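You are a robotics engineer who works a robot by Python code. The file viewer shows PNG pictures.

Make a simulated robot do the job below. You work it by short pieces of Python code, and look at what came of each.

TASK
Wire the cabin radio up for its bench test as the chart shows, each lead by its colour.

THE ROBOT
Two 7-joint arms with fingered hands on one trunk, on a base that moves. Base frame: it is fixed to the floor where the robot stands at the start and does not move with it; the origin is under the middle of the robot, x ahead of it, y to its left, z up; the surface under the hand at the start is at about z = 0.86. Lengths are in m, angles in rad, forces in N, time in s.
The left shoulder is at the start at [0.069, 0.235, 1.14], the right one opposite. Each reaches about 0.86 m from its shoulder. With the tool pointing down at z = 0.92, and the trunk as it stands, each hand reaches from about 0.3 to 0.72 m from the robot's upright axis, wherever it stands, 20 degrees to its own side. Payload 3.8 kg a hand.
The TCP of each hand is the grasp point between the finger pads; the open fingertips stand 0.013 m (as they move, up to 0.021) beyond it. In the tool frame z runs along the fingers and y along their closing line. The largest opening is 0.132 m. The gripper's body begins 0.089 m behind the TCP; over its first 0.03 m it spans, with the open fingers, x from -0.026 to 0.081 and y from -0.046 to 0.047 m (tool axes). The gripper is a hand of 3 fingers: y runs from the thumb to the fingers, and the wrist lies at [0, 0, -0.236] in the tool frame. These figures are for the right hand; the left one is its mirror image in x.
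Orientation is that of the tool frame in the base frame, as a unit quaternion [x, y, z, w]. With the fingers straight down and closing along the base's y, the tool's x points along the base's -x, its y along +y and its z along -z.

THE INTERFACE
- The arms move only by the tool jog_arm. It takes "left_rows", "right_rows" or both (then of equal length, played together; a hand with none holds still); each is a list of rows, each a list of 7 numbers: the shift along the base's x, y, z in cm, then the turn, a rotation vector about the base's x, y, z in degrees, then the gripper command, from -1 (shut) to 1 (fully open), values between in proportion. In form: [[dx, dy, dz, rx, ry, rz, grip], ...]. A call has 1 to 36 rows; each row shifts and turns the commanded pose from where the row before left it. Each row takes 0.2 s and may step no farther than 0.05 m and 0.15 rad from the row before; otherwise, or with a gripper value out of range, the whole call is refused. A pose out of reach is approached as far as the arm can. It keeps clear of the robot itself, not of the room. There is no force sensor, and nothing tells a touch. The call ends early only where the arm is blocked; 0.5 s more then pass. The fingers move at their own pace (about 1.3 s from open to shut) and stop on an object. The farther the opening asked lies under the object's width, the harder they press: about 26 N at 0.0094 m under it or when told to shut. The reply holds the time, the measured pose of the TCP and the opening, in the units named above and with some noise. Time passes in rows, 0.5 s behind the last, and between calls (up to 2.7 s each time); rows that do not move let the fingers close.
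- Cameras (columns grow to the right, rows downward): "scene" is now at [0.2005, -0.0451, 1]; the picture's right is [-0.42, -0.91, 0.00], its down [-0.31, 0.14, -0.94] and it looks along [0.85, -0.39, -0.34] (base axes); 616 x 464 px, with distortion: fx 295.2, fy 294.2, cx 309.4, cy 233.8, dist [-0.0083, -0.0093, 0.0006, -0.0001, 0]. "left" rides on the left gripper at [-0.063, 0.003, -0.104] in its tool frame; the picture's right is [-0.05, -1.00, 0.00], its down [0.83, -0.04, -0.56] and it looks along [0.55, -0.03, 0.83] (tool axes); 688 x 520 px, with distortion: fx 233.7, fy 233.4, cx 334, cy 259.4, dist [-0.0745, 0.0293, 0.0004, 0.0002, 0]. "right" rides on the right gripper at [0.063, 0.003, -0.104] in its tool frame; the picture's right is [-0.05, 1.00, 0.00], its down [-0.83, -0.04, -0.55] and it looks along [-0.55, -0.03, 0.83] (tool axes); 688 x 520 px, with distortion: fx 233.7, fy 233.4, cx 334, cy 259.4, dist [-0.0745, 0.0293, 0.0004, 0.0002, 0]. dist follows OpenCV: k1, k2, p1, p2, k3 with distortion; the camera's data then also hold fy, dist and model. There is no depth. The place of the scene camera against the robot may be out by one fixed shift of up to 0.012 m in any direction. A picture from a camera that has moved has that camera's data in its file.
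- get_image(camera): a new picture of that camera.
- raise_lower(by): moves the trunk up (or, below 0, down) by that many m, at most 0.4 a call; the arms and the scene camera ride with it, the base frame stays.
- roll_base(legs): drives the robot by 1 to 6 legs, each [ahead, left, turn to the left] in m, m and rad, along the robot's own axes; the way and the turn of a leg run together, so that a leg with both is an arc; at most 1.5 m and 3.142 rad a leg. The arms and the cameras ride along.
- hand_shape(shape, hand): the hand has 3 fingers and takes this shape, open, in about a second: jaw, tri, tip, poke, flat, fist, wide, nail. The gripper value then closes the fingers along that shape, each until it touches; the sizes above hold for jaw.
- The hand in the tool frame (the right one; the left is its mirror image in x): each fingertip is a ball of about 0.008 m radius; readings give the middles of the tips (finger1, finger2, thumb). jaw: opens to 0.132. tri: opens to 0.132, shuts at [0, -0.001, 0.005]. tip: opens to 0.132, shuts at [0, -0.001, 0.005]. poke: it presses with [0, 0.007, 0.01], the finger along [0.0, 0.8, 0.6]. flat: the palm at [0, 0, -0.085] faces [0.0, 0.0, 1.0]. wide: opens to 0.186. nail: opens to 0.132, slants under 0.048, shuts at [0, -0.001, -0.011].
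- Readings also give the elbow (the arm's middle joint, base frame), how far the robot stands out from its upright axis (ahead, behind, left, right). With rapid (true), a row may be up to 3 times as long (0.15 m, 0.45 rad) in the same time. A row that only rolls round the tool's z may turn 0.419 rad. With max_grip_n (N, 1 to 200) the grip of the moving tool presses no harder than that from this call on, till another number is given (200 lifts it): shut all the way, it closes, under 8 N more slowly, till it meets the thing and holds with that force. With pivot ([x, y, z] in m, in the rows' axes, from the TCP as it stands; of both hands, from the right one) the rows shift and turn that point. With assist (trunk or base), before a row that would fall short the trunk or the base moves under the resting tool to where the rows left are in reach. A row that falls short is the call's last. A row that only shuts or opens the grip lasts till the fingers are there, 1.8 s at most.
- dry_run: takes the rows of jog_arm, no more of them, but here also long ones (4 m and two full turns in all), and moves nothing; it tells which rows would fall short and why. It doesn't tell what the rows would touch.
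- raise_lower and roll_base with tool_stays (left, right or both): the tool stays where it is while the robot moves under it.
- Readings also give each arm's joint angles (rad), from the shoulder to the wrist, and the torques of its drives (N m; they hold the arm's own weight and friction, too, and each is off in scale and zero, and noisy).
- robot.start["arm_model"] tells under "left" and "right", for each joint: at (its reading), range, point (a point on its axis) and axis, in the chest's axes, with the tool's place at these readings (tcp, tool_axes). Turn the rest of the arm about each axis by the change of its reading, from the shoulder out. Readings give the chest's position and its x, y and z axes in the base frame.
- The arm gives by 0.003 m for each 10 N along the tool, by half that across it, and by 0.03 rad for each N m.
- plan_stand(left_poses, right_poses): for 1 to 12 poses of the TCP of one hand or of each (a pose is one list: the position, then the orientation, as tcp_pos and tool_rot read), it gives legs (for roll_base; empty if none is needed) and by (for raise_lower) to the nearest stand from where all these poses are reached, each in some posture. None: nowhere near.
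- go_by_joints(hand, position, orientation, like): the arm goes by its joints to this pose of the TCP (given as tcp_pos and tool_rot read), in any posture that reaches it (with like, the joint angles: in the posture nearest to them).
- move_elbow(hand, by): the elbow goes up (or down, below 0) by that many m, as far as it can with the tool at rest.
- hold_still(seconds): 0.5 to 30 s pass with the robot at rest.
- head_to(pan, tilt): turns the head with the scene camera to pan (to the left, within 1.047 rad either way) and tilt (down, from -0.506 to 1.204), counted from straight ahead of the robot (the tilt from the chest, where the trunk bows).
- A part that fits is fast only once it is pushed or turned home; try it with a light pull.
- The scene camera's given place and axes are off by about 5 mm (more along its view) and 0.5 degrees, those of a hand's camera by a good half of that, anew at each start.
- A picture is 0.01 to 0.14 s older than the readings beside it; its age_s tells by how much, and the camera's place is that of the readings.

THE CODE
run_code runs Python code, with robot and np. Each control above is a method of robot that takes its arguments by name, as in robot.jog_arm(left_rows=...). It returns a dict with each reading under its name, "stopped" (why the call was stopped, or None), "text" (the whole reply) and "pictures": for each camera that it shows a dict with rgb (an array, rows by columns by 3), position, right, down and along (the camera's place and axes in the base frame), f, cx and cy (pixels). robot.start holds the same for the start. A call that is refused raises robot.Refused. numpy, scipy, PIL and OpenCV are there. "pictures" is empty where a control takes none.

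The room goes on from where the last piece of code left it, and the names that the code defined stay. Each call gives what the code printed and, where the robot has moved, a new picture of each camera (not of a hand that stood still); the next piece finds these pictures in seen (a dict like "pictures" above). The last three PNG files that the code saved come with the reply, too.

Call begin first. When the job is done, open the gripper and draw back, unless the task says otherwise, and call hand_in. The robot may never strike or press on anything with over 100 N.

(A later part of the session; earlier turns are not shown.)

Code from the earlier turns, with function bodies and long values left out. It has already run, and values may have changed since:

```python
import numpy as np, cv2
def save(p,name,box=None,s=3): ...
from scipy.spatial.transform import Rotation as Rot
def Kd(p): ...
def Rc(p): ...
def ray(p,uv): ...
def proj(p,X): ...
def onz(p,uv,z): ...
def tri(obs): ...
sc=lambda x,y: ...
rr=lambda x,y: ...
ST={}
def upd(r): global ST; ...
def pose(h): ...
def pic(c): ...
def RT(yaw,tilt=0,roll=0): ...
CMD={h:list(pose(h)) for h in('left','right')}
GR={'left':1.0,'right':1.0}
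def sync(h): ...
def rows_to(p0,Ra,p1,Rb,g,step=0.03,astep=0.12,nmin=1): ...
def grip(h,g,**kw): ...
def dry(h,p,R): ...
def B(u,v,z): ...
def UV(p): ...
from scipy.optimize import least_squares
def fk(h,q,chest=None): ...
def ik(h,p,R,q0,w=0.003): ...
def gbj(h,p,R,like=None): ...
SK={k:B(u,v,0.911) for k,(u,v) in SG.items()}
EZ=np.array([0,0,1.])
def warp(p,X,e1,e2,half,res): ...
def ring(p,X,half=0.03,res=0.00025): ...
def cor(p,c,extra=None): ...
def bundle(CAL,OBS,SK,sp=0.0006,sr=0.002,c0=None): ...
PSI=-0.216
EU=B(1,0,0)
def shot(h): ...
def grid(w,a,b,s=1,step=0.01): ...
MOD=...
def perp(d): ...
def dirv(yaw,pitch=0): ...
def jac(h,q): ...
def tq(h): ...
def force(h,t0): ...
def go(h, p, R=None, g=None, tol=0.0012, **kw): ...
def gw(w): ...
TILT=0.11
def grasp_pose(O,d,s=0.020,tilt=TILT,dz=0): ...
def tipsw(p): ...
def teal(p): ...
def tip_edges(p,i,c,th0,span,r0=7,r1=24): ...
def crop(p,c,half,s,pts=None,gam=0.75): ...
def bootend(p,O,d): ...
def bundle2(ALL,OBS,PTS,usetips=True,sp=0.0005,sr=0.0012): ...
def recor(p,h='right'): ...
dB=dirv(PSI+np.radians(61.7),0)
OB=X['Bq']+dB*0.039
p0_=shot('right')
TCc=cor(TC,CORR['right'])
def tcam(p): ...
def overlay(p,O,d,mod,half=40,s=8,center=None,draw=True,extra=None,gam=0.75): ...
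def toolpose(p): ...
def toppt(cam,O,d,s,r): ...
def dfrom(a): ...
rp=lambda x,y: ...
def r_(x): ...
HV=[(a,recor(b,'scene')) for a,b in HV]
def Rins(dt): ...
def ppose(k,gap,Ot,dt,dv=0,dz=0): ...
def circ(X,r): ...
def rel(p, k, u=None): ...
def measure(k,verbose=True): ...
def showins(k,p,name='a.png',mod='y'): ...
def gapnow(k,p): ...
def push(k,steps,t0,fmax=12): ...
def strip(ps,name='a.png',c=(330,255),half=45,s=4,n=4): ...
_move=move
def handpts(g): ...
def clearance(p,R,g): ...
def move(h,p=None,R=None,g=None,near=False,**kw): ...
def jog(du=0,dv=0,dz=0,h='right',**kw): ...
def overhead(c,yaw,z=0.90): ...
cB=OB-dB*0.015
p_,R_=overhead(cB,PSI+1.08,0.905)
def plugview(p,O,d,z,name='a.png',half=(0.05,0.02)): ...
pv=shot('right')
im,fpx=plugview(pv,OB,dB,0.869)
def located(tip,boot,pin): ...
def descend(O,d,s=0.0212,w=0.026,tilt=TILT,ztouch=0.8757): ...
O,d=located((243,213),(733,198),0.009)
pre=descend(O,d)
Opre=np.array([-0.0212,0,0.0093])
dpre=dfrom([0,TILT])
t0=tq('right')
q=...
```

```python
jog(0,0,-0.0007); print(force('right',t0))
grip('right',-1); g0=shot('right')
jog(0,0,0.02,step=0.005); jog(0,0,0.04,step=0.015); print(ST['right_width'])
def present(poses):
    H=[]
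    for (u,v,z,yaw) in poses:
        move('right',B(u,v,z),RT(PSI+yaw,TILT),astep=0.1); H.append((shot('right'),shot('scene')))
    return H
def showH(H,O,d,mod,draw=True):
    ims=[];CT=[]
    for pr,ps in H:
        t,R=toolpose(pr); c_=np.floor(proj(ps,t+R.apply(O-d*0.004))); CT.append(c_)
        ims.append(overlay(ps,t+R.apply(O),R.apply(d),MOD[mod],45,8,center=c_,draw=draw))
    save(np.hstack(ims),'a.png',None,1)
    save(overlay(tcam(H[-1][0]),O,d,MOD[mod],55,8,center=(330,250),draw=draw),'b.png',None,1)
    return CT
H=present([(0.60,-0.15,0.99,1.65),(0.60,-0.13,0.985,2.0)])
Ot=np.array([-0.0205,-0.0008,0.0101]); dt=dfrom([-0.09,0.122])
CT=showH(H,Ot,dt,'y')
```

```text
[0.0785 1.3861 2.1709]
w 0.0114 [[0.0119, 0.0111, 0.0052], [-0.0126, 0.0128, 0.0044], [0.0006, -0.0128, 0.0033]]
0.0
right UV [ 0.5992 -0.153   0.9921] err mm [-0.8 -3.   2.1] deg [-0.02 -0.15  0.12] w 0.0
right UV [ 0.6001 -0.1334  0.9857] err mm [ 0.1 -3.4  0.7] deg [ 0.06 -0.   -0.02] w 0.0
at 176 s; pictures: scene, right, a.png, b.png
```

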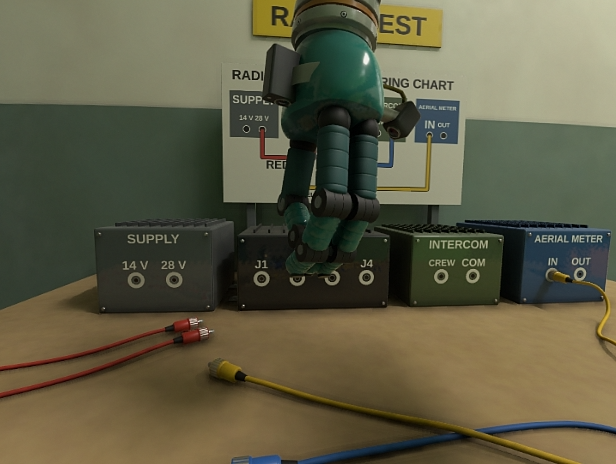

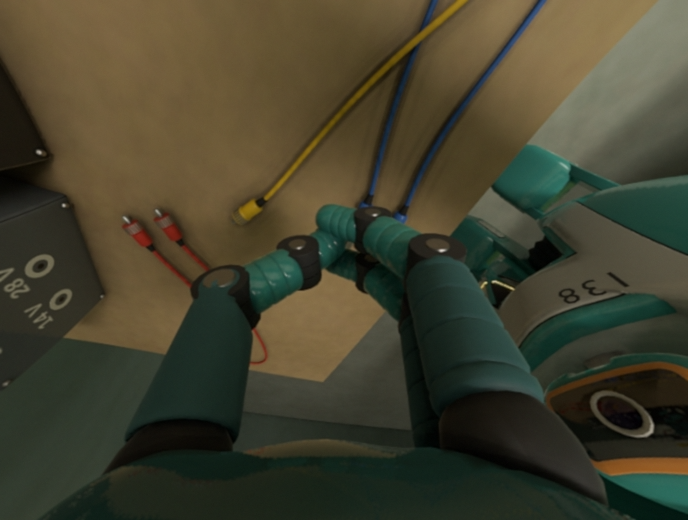

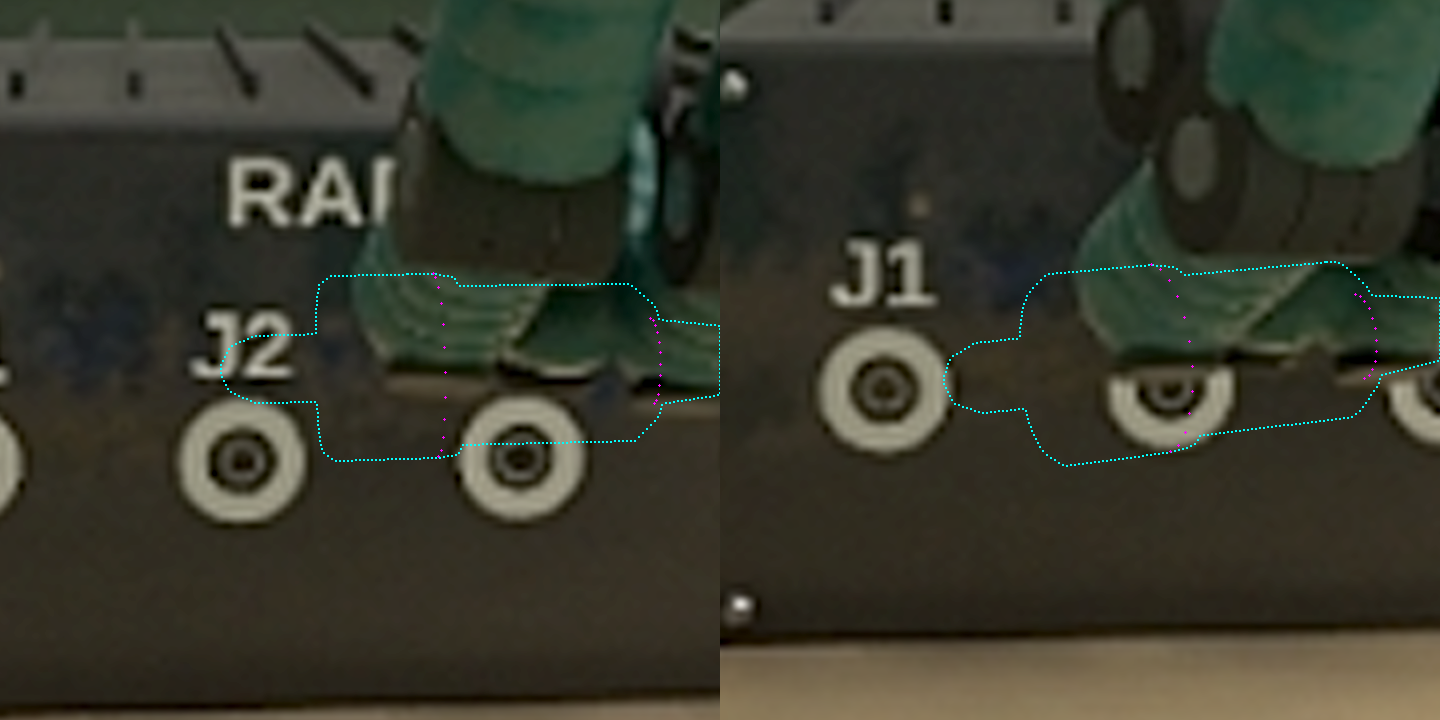

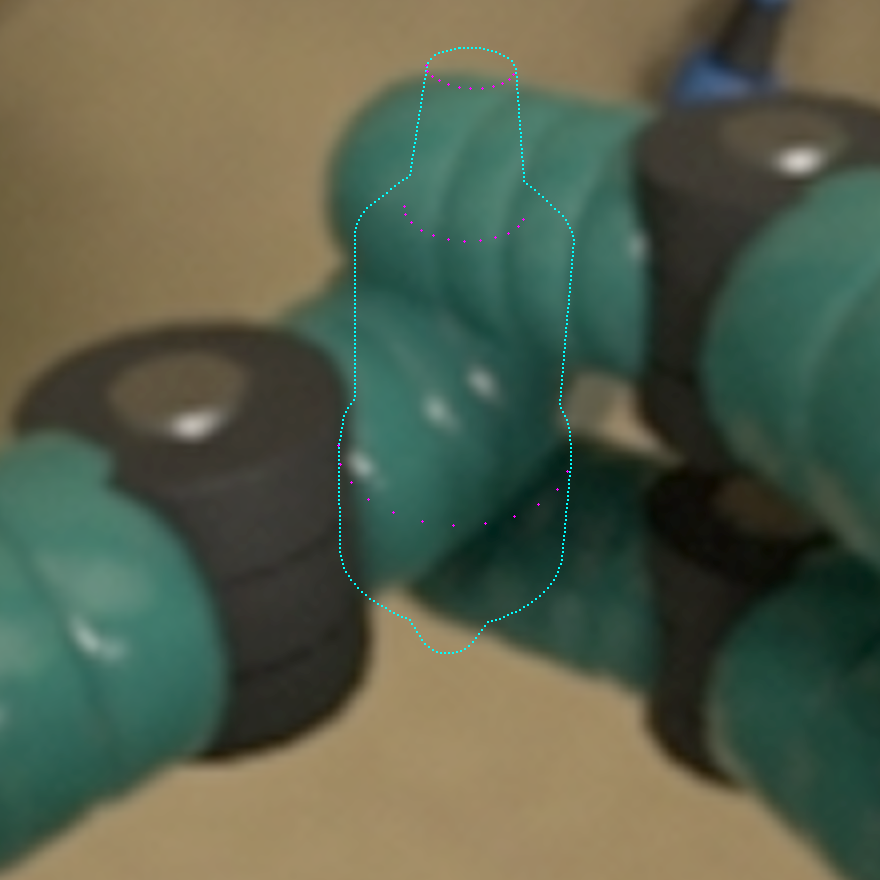

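```python
grip('right',1)
p_,R_=overhead(O-d*0.015,PSI+1.0,0.905)
move('right',p_+EZ*0.06,R_); go('right',p_,R_)
pv=shot('right'); im,fpx=plugview(pv,O,d,0.869); save(im,'a.png',None,1)
save(np.hstack([crop(g0,(330,240),50,7),crop(HV[0][0],(330,240),50,7)]),'b.png',None,1)
```

```text
w 0.1302 [[0.0125, 0.0735, 0.0047], [-0.0125, 0.0743, 0.0057], [0.0001, -0.075, 0.0038]]
right UV [ 0.6815 -0.0274  0.9659] err mm [-0.8 -1.8  0.9] deg [-0.38  0.15 -0.25] w 0.1308
right UV [ 0.6827 -0.0243  0.9056] err mm [0.4 1.3 0.6] deg [-0.38  0.15  0.  ] w 0.1308
at 181 s; pictures: scene, right, a.png, b.png
```

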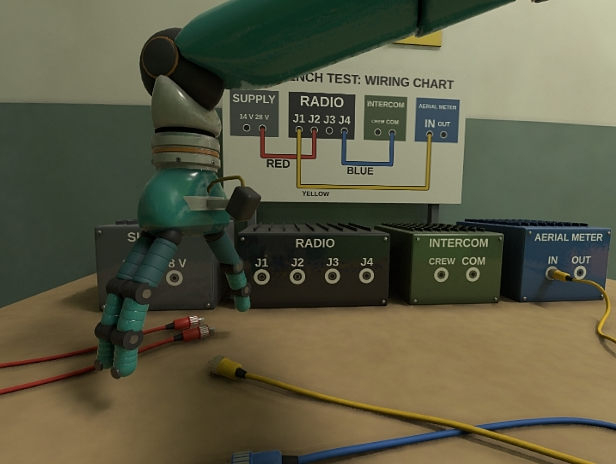

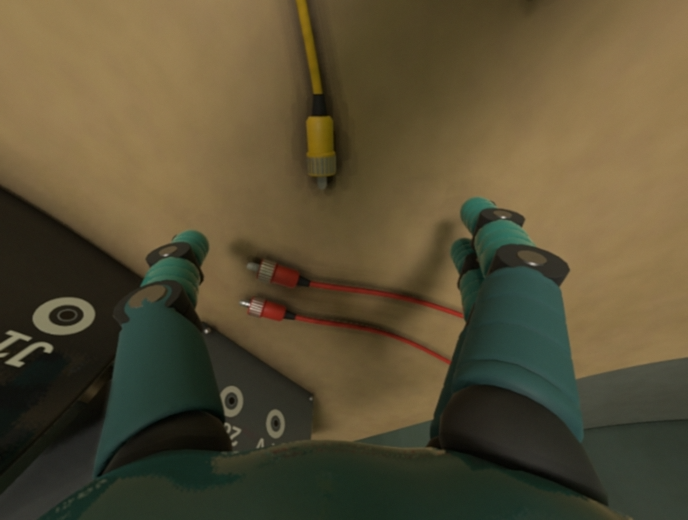

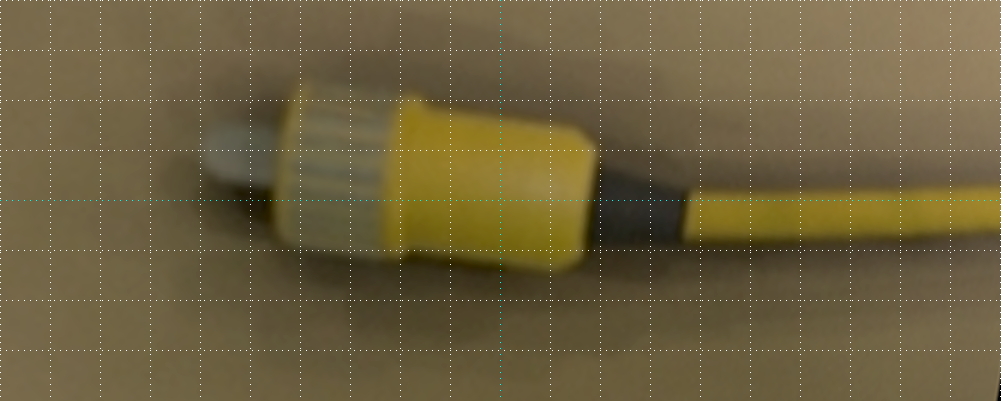

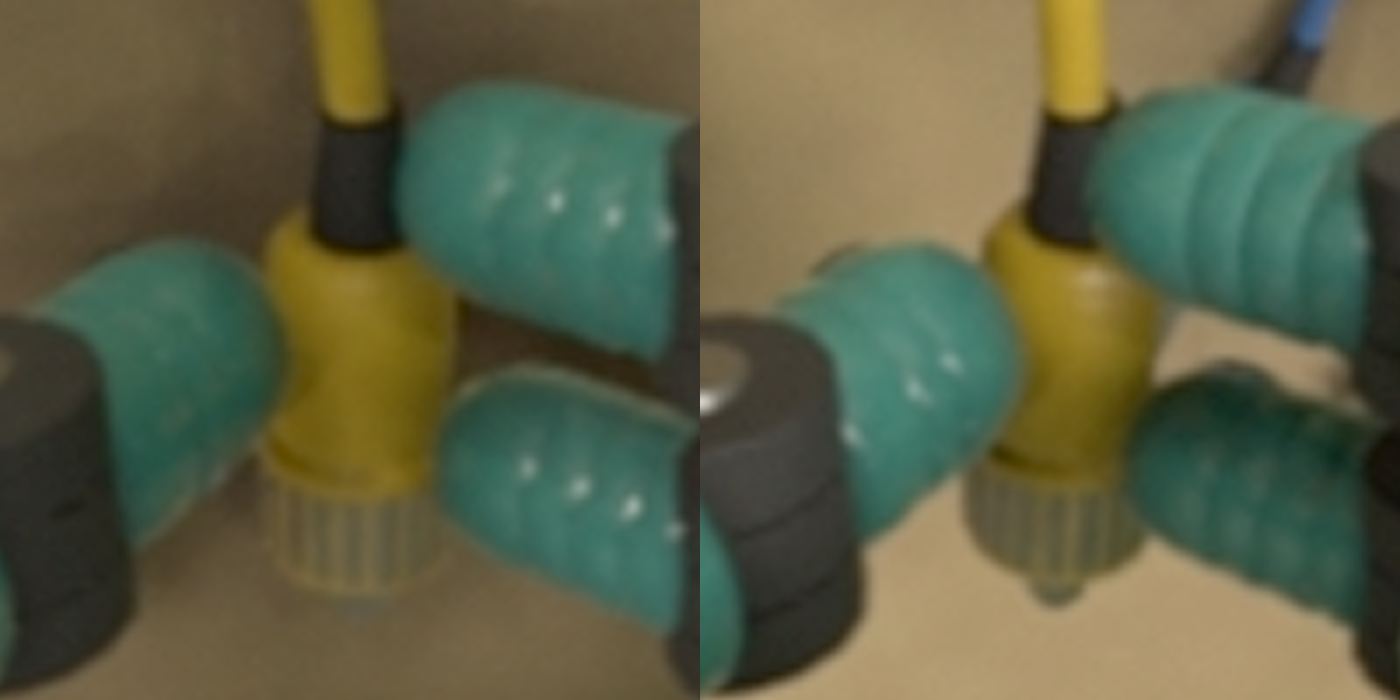

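```python
def descend(O,d,s=0.020,w=0.025,tilt=0.07,roll=0.08,ztouch=0.8752):
    R=RT(np.arctan2(d[1],d[0]),tilt,roll); p=O-d*s-R.apply([0,0,0.0045]); p[2]=ztouch
    move('right',p+EZ*0.05,R,quiet=True); grip('right',gw(w)); move('right',nmin=4,quiet=True)
    go('right',p+EZ*0.022,R); move('right',p+EZ*0.008,R,near=True,quiet=True,step=0.008)
    move('right',p+EZ*0.004,R,near=True,quiet=True)
    return p,R
def touch(p,R,dzs=(0.002,0.001,0,-0.001,-0.002,-0.003),f=4):
    t0=tq('right')
    for dz in dzs:
        move('right',p+EZ*dz,R,near=True,quiet=True); F=force('right',t0); q=shot('right')
        print(dz,np.round(UV(toolpose(q)[0]-p)*1000,1),np.round(F,1),ST['right_width'],np.array(ST['right_fingertips'])[:,2])
        if F[2]>f and dz<=0: break
    return q
O,d=located((201,149),(687,215),0.009)
pg,Rg=descend(O,d)
grip('right',gw(0.019))
q=touch(pg,Rg)
Opre=Rg.inv().apply(O-pg);dpre=Rg.inv().apply(d); print(Opre,dpre)
save(overlay(tcam(q),Opre,dpre,MOD['y'],55,8,center=(330,240)),'a.png',None,1)
```

```text
L 0.04904610076244587 O [ 0.6708 -0.0464  0.869 ] yaw 55.71980676104881
w 0.023 [[0.0117, 0.0156, 0.0042], [-0.0123, 0.0149, 0.0036], [-0.0007, -0.0169, 0.0018]]
right UV [ 0.6601 -0.0629  0.8973] err mm [0.4 0.5 0.1] deg [-0.15  0.01 -0.17] w 0.0258
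w 0.02 [[0.012, 0.0178, 0.0054], [-0.0114, 0.0169, 0.0043], [0.0002, -0.0189, 0.0046]]
0.002 [-2.1  1.6  3.5] [-0.2 -0.4  1.1] 0.0184 [0.0054 0.0043 0.0046]
0.001 [-1.5  1.4  1. ] [ 0.  -0.1  0.6] 0.0184 [0.0054 0.0043 0.0046]
0 [-1.4  1.2  0.7] [-0.  -0.6  2.6] 0.0184 [0.0054 0.0043 0.0036]
-0.001 [-0.8  1.2  0.6] [ 0.2 -1.   5.2] 0.019 [0.0054 0.0043 0.0036]
[-0.0198 -0.0001  0.0076] [-0.9976 -0.      0.0699]
at 191 s; pictures: scene, right, a.png
```

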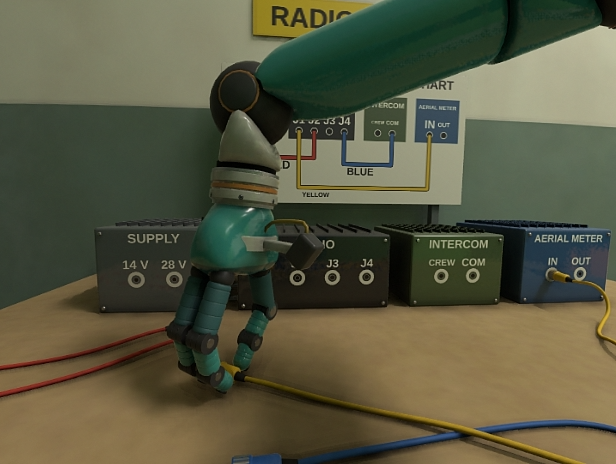

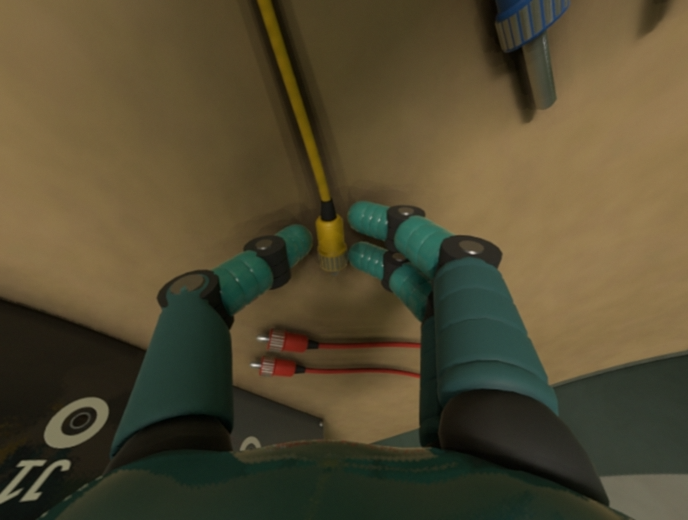

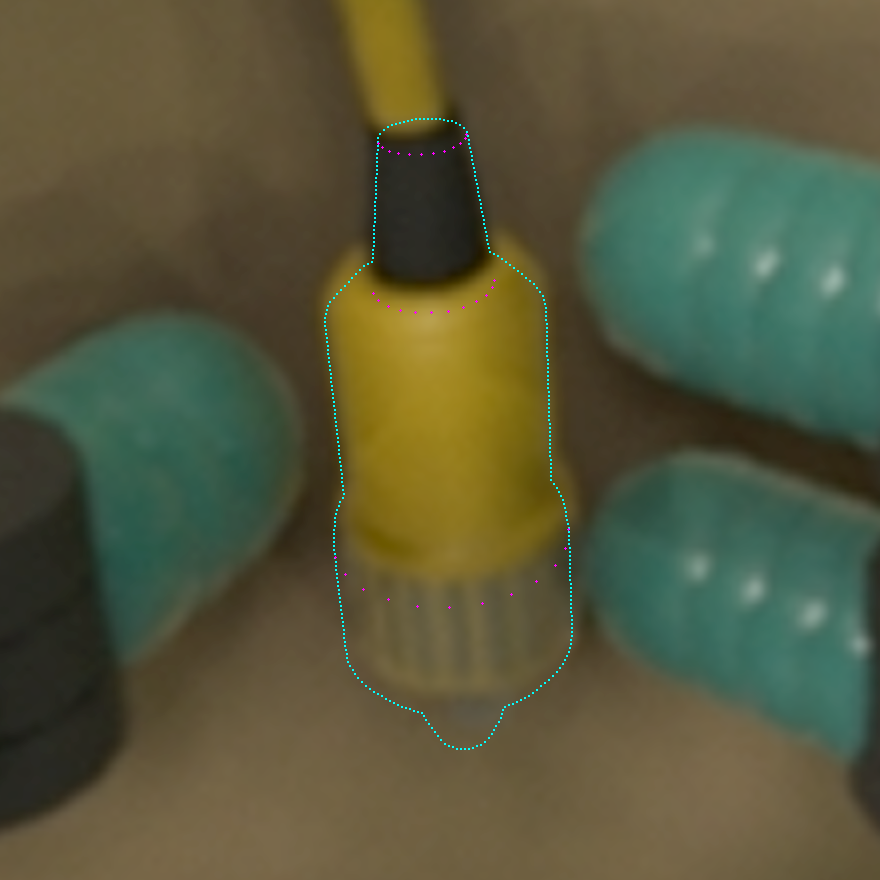

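```python
move('right',pg+EZ*0.003,Rg,near=True,quiet=True)
pg=pg-d*0.0015+np.cross(EZ,d)*0.0003
move('right',pg+EZ*0.003,Rg,near=True,quiet=True)
q=touch(pg,Rg,(0.001,-0.001))
grip('right',-1); g0=shot('right')
upd(robot.hold_still(seconds=1)); print(ST['right_width'])
jog(0,0,0.003); print(ST['right_width']); jog(0,0,0.007,step=0.004); print(ST['right_width'],ST['right_fingertips']); g1=shot('right')
save(np.hstack([crop(x,(330,240),48,5) for x in(q,g0,g1)]),'b.png',None,1)
```

```text
0.001 [-1.4  0.7  1.6] [-0.4 -0.5  1.1] 0.0191 [0.0054 0.0043 0.0037]
-0.001 [-0.9  1.   1.4] [-0.2 -1.3  4.7] 0.0195 [0.0054 0.0043 0.0037]
w 0.0114 [[0.0121, 0.0107, 0.0037], [-0.0118, 0.0124, 0.0052], [-0.0001, -0.0125, 0.0028]]
0.0114
0.0114
0.0115 [[0.0121, 0.0107, 0.0037], [-0.0118, 0.0124, 0.0052], [-0.0001, -0.0125, 0.0028]]
at 197 s; pictures: scene, right, b.png
```

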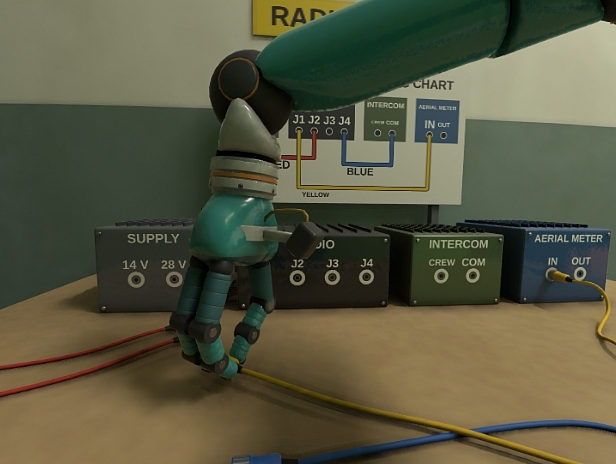

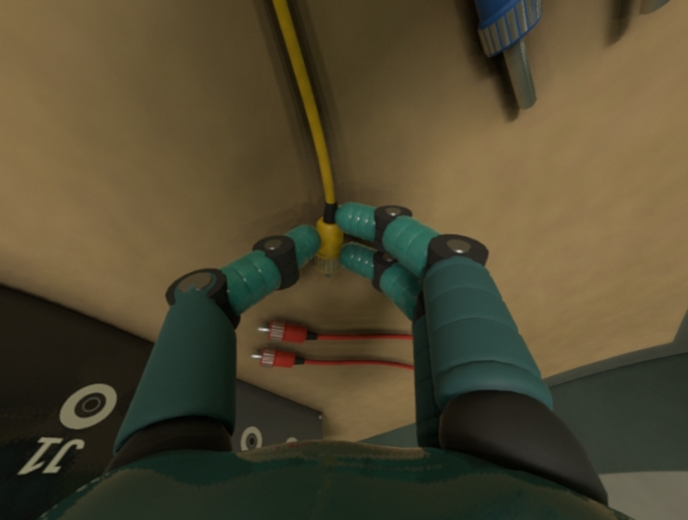

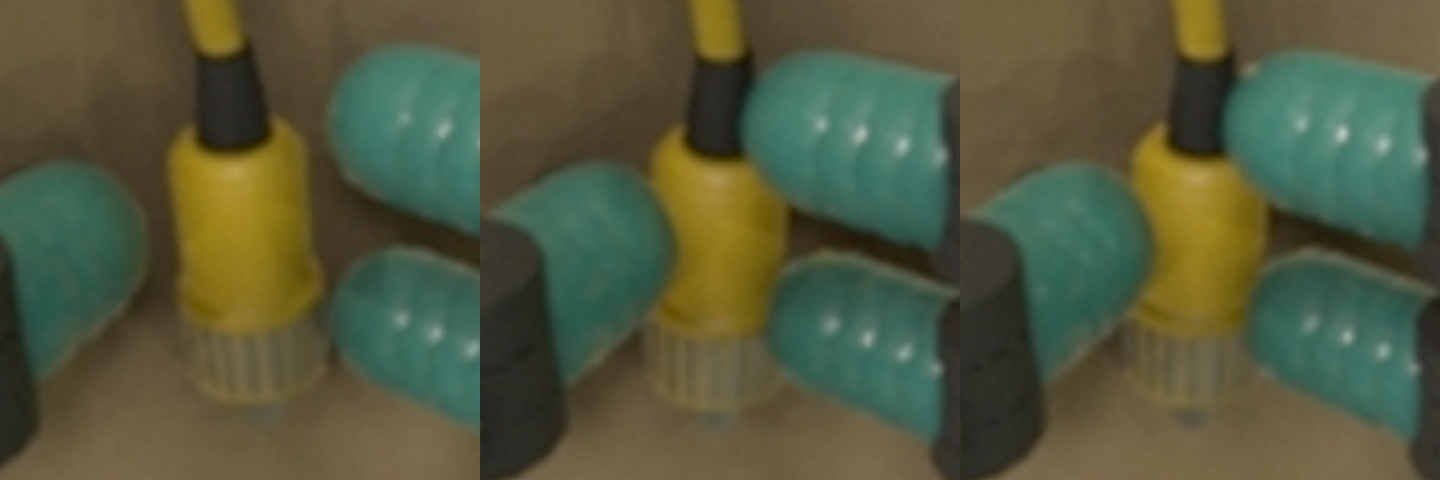

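```python
jog(0,0,0.05,step=0.012); print(ST['right_width']); assert ST['right_width']>0.005
H=present([(0.60,-0.15,0.99,1.65),(0.60,-0.13,0.985,2.0)])
Ot=np.array([-0.0205,-0.0012,0.0085]); dt=dfrom([-0.09,0.07])
CT=showH(H,Ot,dt,'y')
```

```text
0.0115
right UV [ 0.5999 -0.1489  0.9915] err mm [-0.1  1.1  1.5] deg [-0.   -0.3  -0.05] w 0.0115
right UV [ 0.5991 -0.1293  0.9846] err mm [-0.9  0.7 -0.4] deg [-0.14  0.09  0.15] w 0.0104
at 201 s; pictures: scene, right, a.png, b.png
```

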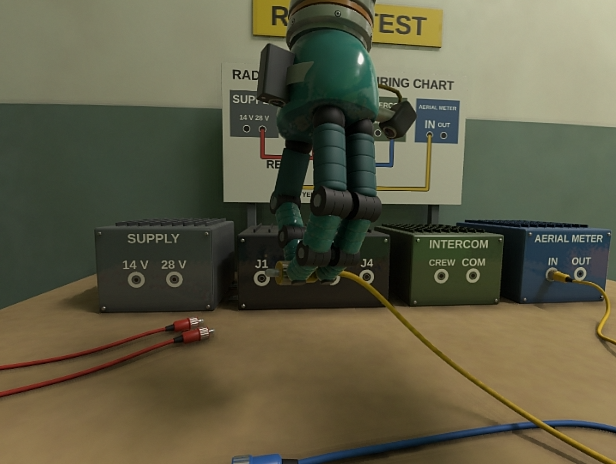

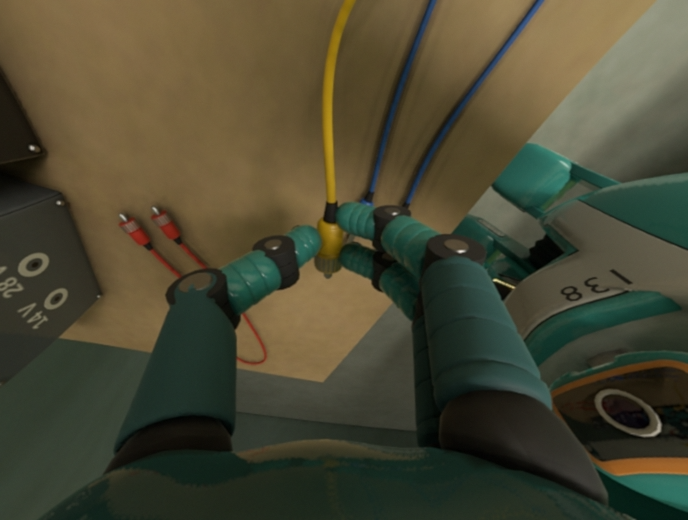

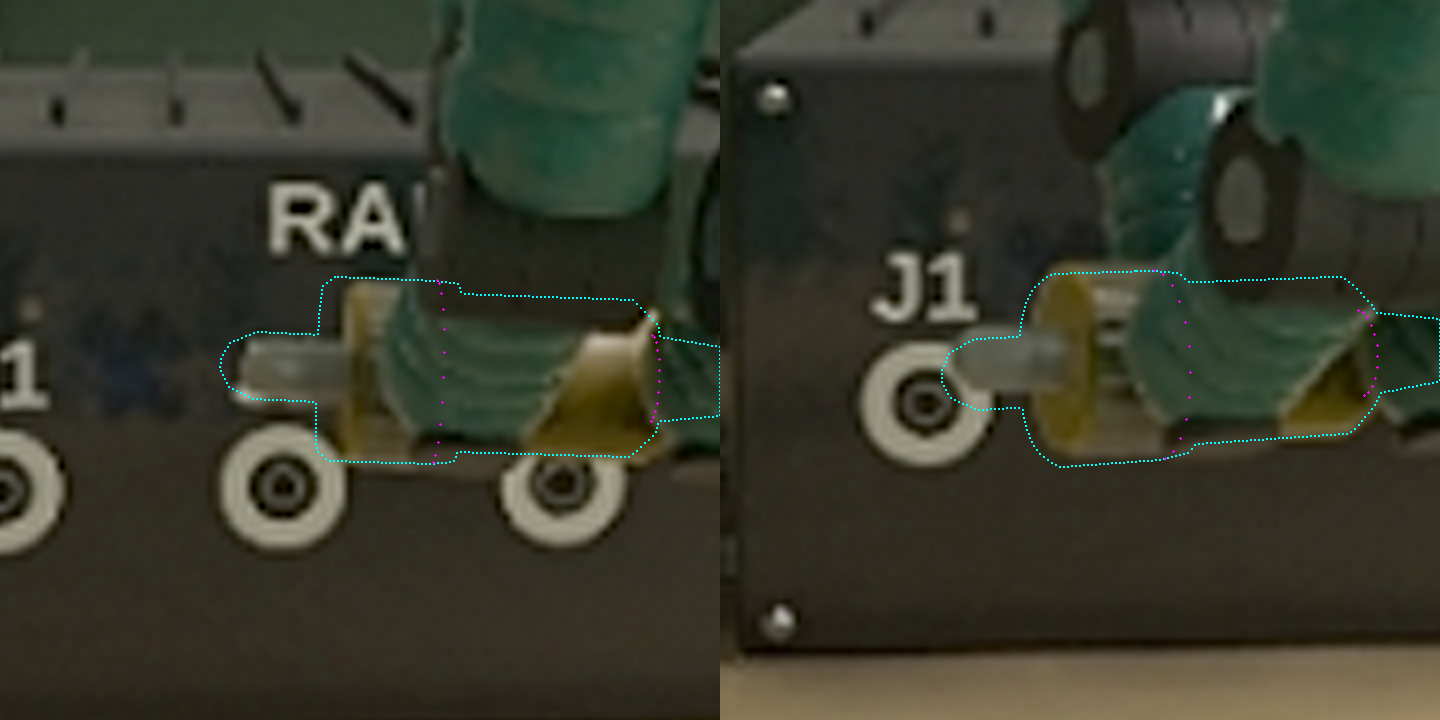

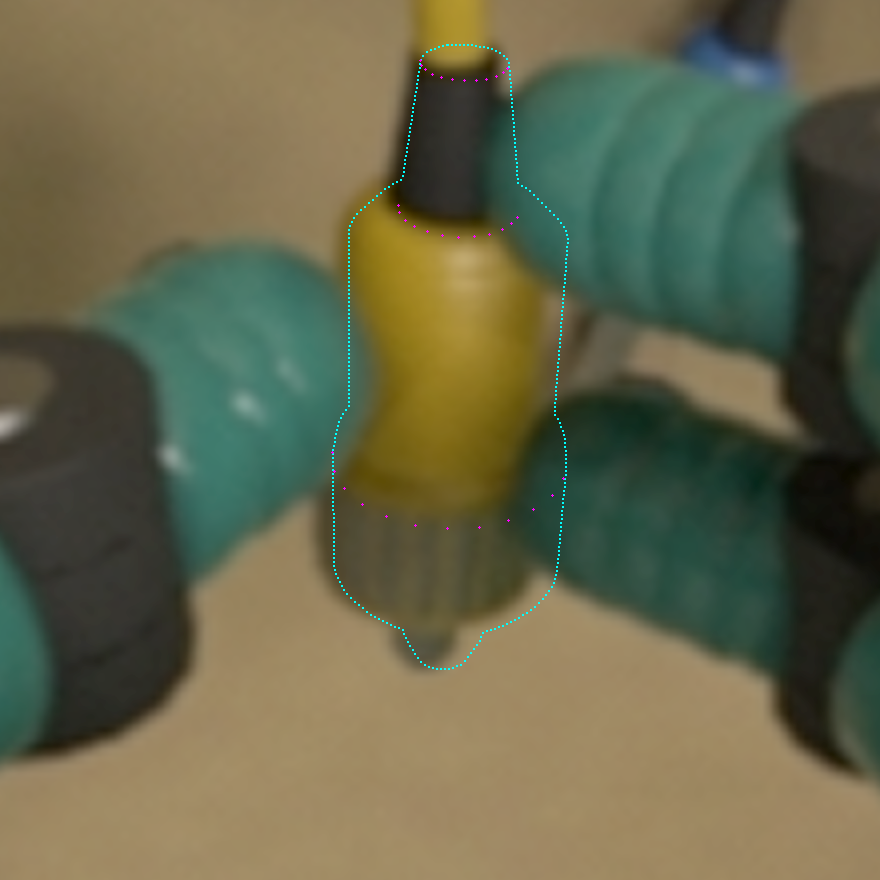

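```python
def fitplug(H,CT,sp,rpk,O0,d0,pitch_sd=0.03):
    # sp: per scene view a list of (s, r, (x,y)); r=0 axis point, r<0 lower silhouette, r>0 upper one. rpk: right view (s, r, (x,y))
    TP=[toolpose(a) for a,b in H]
    def r_(x):
        O=x[:3];d=dfrom(x[3:5]);E=x[5:].reshape(-1,3); r=[]
        for i,L in enumerate(sp):
            cam=H[i][1]; t,R=TP[i]; Ow=t+E[i]+R.apply(O); dw=R.apply(d)
            for s_,rad,l in L:
                X=Ow-dw*s_; uv=CT[i]+(np.array(l)-363.5)/8
                if rad==0: r.append((proj(cam,X)-uv)/0.35)
                else:
                    o,v=ray(cam,uv); n=np.cross(v,dw); n/=np.linalg.norm(n); n*=np.sign(n[2])
                    r.append([((o-X)@n-rad)/0.0004])
        for s_,rad,l in rpk: r.append((proj(TCc,toppt(TCc,O,d,s_,rad))-(np.array([330,250])+(np.array(l)-443.5)/8))/0.45)
        return np.r_[np.concatenate(r),E.ravel()/0.0006,(x[4]-d0[2])/pitch_sd]
    s=least_squares(r_,np.r_[O0,d0[1],d0[2],np.zeros(3*len(H))],x_scale=0.001,loss='soft_l1',f_scale=2)
    sd=np.sqrt(np.diag(np.linalg.inv(s.jac.T@s.jac)))
    print('fit',s.x[:5],'sd',sd[:5]); print(np.round(s.fun,1))
    return s.x[:3],dfrom(s.x[3:5])
Ot,dt=fitplug(H,CT,[[(0.0003,0,(350,371)),(-0.006,0,(269,372)),(0.028,-0.0071,(635,462))],[(0.0003,0,(344,360)),(-0.006,0,(264,361)),(0.028,-0.0071,(610,434))]],[(-0.006,0,(423,634)),(0.040,0.00225,(452,68)),(0.0102,0.00825,(432,515))],Ot,dt)
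CT=showH(H,Ot,dt,'y')
```

```text
fit [-0.0197 -0.0023  0.0079 -0.1033  0.0561] sd [0.0003 0.0002 0.0005 0.0074 0.01  ]
[-2.7  0.2  1.3 -1.4  0.6 -2.1  0.   1.3  0.5 -1.   0.6 -2.1  0.2 -1.
 -0.5  1.7 -0.7 -1.5 -1.8 -0.3 -0.9  0.1 -0.4]
at 201 s; pictures: a.png, b.png
```

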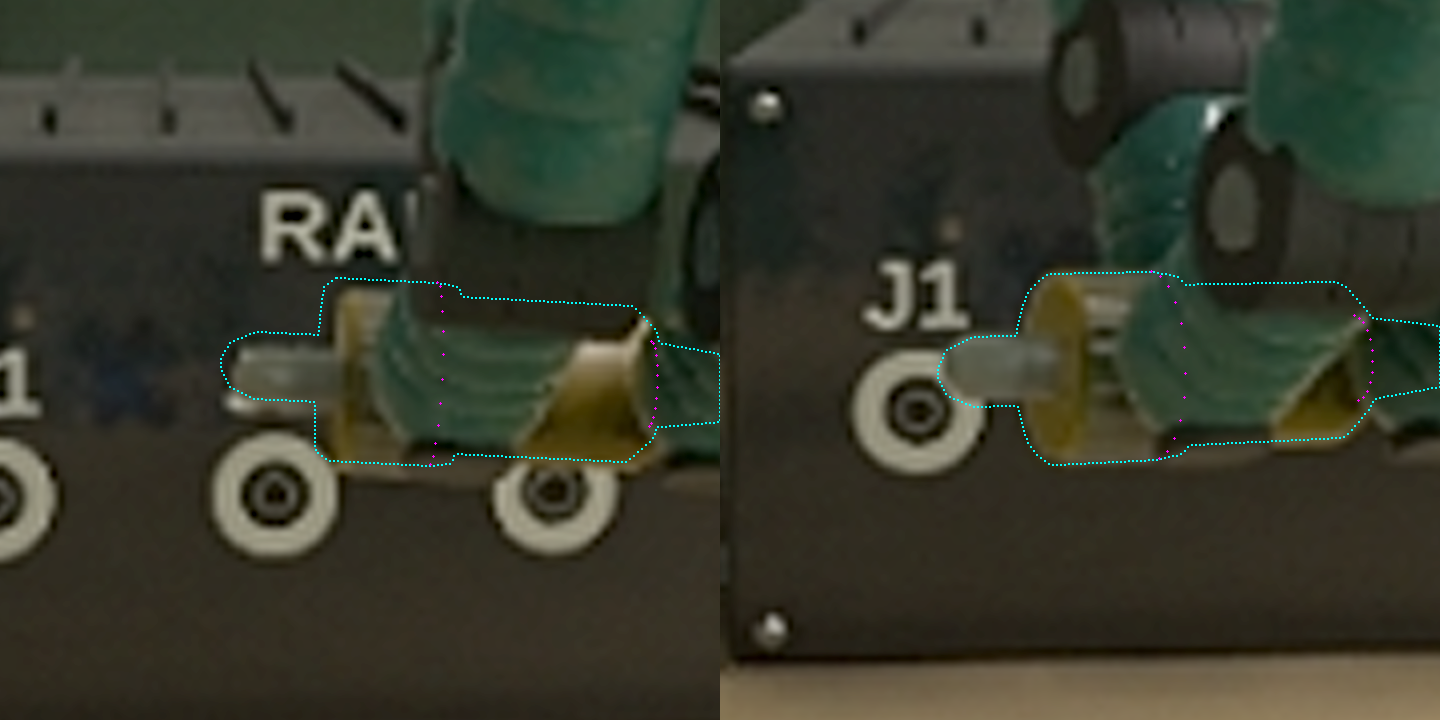

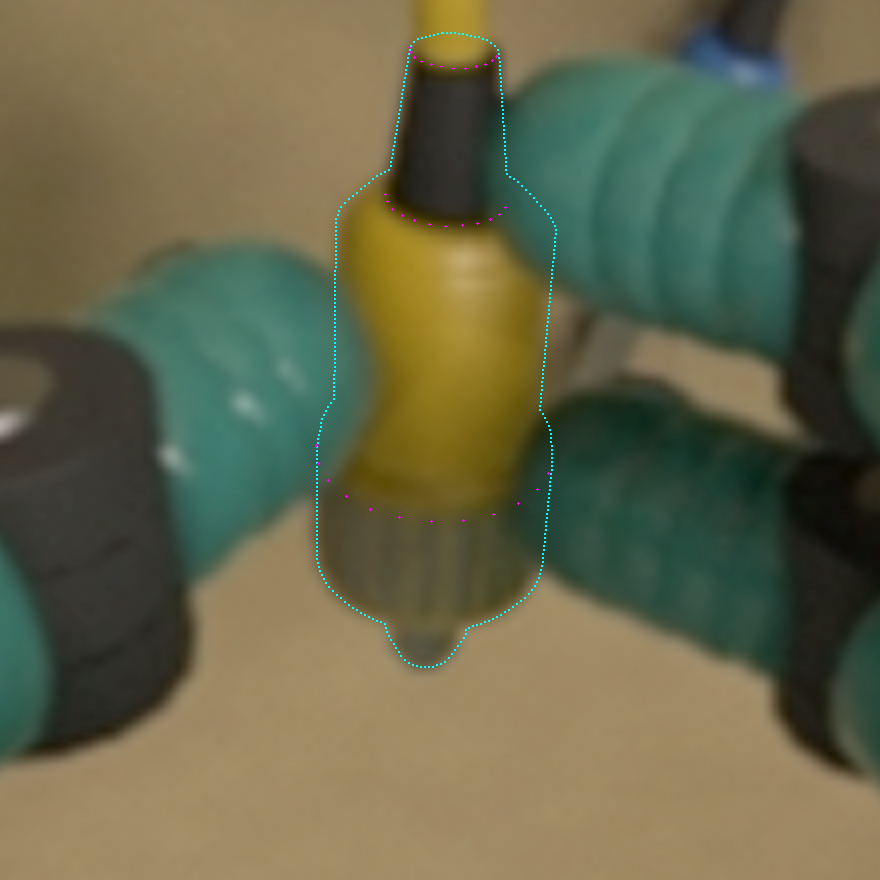

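```python
def approach(k,pin=0.009,via=None):
    p_,R_=ppose(k,0.09+pin,Ot,dt,dz=0.04)
    if via is not None: move('right',*via,astep=0.1,step=0.025)
    move('right',p_,R_,astep=0.1,step=0.025)
    p_,R_=ppose(k,0.026+pin,Ot,dt)
    go('right',p_,R_,step=0.015); print(ST['right_joint angles'])
    e,p=measure(k)
    jog(e[0]-0.019-pin,e[1],e[2]); e,p=measure(k)
    jog(e[0]-0.014-pin,e[1]*0.6,e[2]*0.6); e,p=measure(k)
    return e,p
def showins(k,p,name='a.png',mod='y'):
    ps=shot('scene'); t,R=toolpose(p)
    save(np.hstack([overlay(tcam(p),Ot,dt,MOD[mod],55,7,center=(330,255)),overlay(ps,t+R.apply(Ot),R.apply(dt),MOD[mod],35,11,center=proj(ps,SK[k]-EU*0.02))]),name,None,1)
e,p=approach('J1'); showins('J1',p)
```

```text
right UV [ 0.7217 -0.0784  0.9613] err mm [0.4 2.4 0.8] deg [ 0.19  0.03 -0.39] w 0.0103
right UV [ 0.7855 -0.0808  0.9207] err mm [ 0.2 -0.   0.2] deg [ 0.18  0.03 -0.16] w 0.0103
[2.136, 0.464, -1.758, 1.016, 1.979, -1.306, -0.737]
socket - plug front (u,v,z) mm [34.8 -0.4 -0.7] by readings [34.8 -0.2 -0.7] axis [ 1.     -0.0034 -0.0019] r 0.0122 w 0.0103
socket - plug front (u,v,z) mm [27.9  0.4 -0. ] by readings [27.9  0.4 -1.2] axis [ 1.     -0.0047 -0.0014] r 0.0122 w 0.0103
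socket - plug front (u,v,z) mm [25.   0.1 -1.1] by readings [25.   0.1 -0.7] axis [ 1.     -0.0043 -0.0008] r 0.0123 w 0.0103
at 208 s; pictures: scene, right, a.png
```

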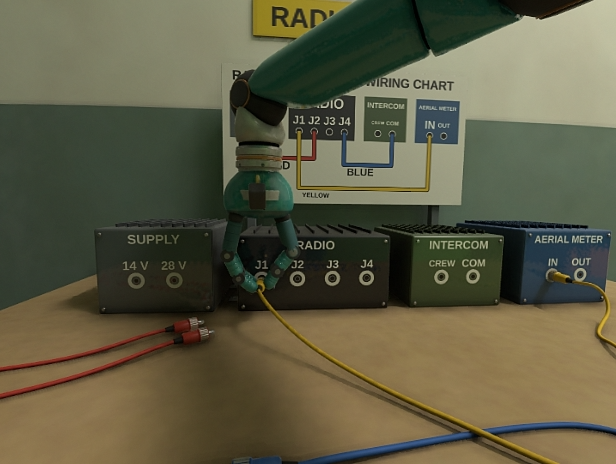

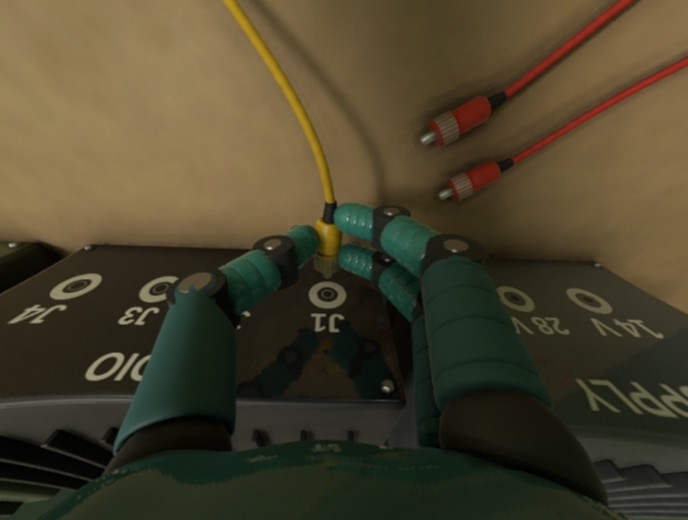

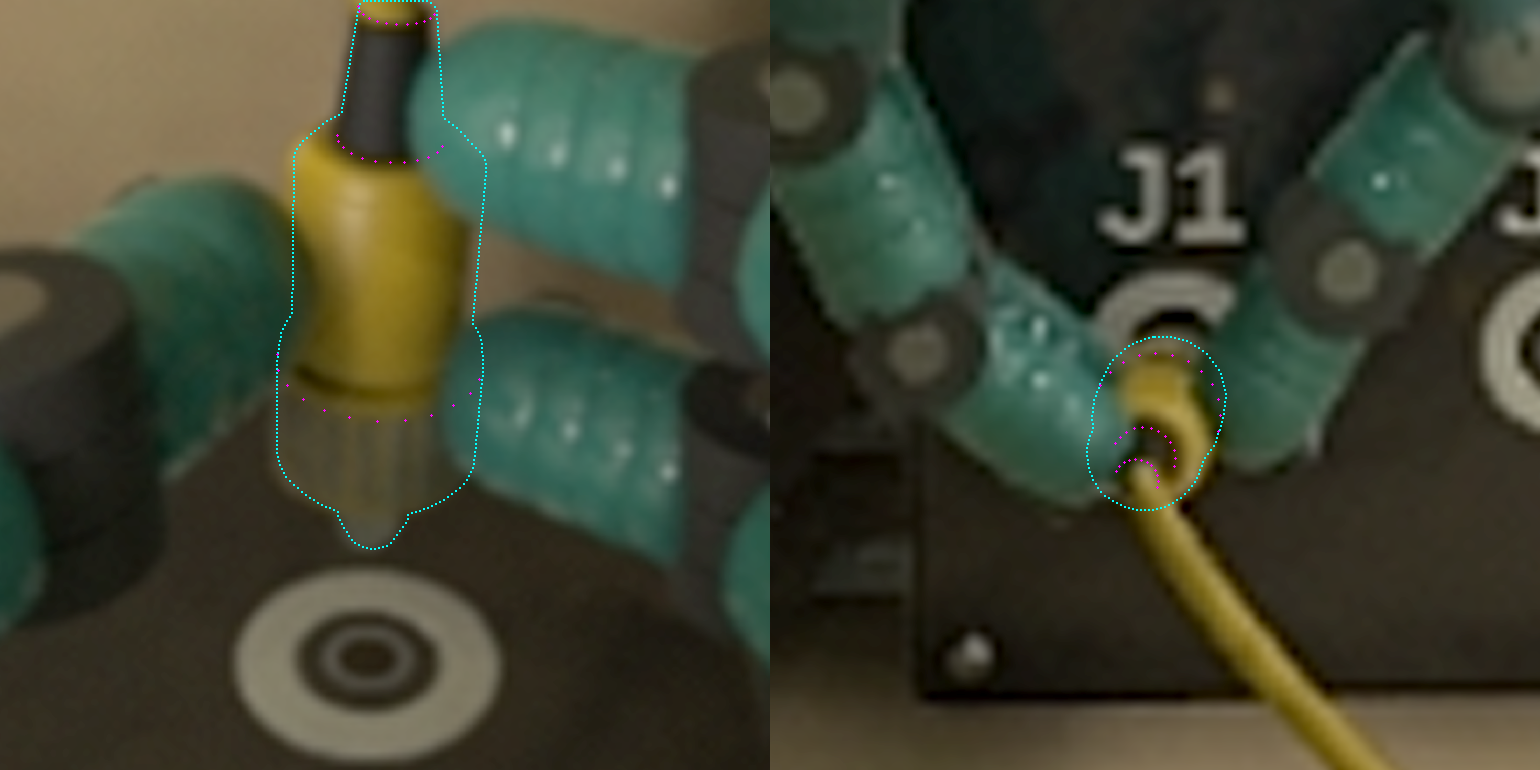

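```python
Ot[1]=-0.0028
jog(0.003,0.0005,-0.0004); e,p=measure('J1')
jog(0.005); jog(0.003); t0=tq('right')
out=push('J1',[0.002]*8,t0,9); strip(out)
```

```text
socket - plug front (u,v,z) mm [22.2 -0.7 -1.7] by readings [22.2 -0.5 -0.2] axis [ 1.     -0.0028 -0.0011] r 0.0124 w 0.0103
cmd gap 10.2 meas [10.5 -1.1 -1. ] F [-0.2  0.1  0.2] w 0.0103
cmd gap 8.2 meas [ 8.9 -0.4 -2.2] F [ 0.1  0.3 -0.1] w 0.0103
cmd gap 6.2 meas [ 7.2 -1.3 -0.7] F [-1.5 -0.1  0.4] w 0.0097
cmd gap 4.2 meas [ 7.2  0.5 -1.1] F [-3.   0.6  0.6] w 0.0097
cmd gap 2.2 meas [ 6.4 -1.3 -1. ] F [-4.8  0.4  1.1] w 0.0088
cmd gap 0.2 meas [ 5.4 -0.3 -0.3] F [-7.1  0.3  1.6] w 0.0088
cmd gap -1.8 meas [ 2.4 -0.8 -1.3] F [-9.4  0.2  1.6] w 0.0074
at 214 s; pictures: scene, right, a.png
```

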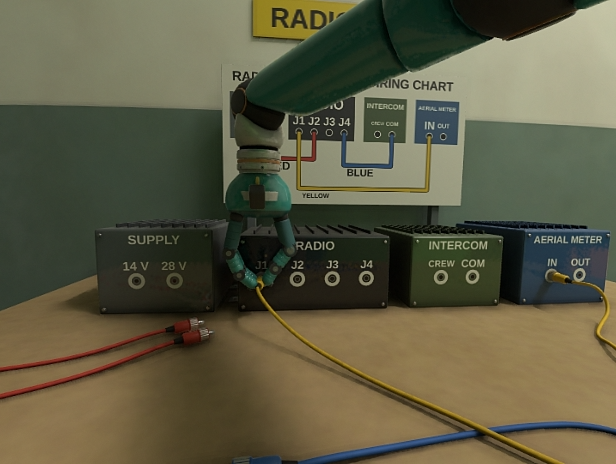

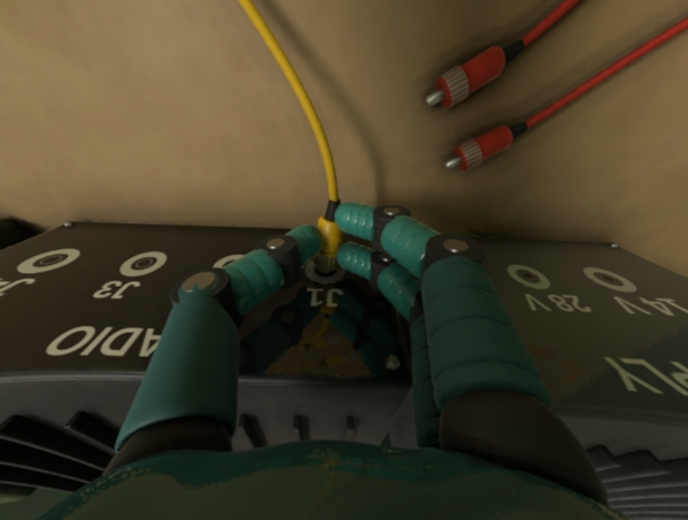

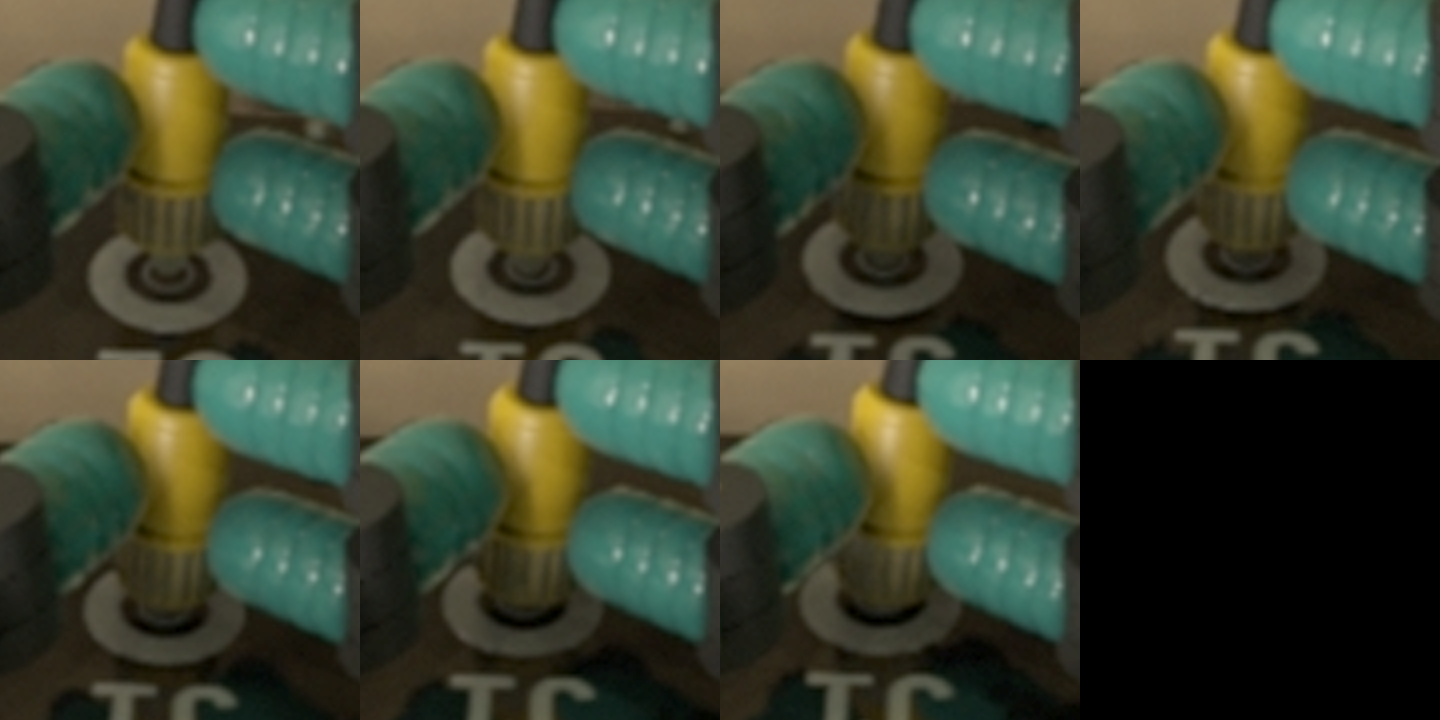

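```python
jog(0,-0.0007,-0.0003)
out2=push('J1',[0.0015]*7,t0,18); strip(out[-1:]+out2); print(ST['right_fingertips'])
```

```text
cmd gap -3.3 meas [ 2.8 -0.5 -1.7] F [-11.2   0.9   2.2] w 0.0073
cmd gap -4.8 meas [ 2.6 -1.4 -1.1] F [-13.5   0.3   3.1] w 0.0073
cmd gap -6.3 meas [-1.  -1.1 -1.8] F [-12.3   0.1   3.2] w 0.0072
cmd gap -7.8 meas [-1.5 -1.1 -2. ] F [-13.7  -0.1   3. ] w 0.0072
cmd gap -9.3 meas [-1.3 -0.8 -1.1] F [-16.1  -0.4   3.3] w 0.0072
cmd gap -10.8 meas [-1.7 -1.  -1. ] F [-19.2  -2.3   3.6] w 0.0072
[[0.0114, 0.0113, 0.0053], [-0.0127, 0.0105, 0.0047], [0.0004, -0.0119, 0.0038]]
at 218 s; pictures: scene, right, a.png
```

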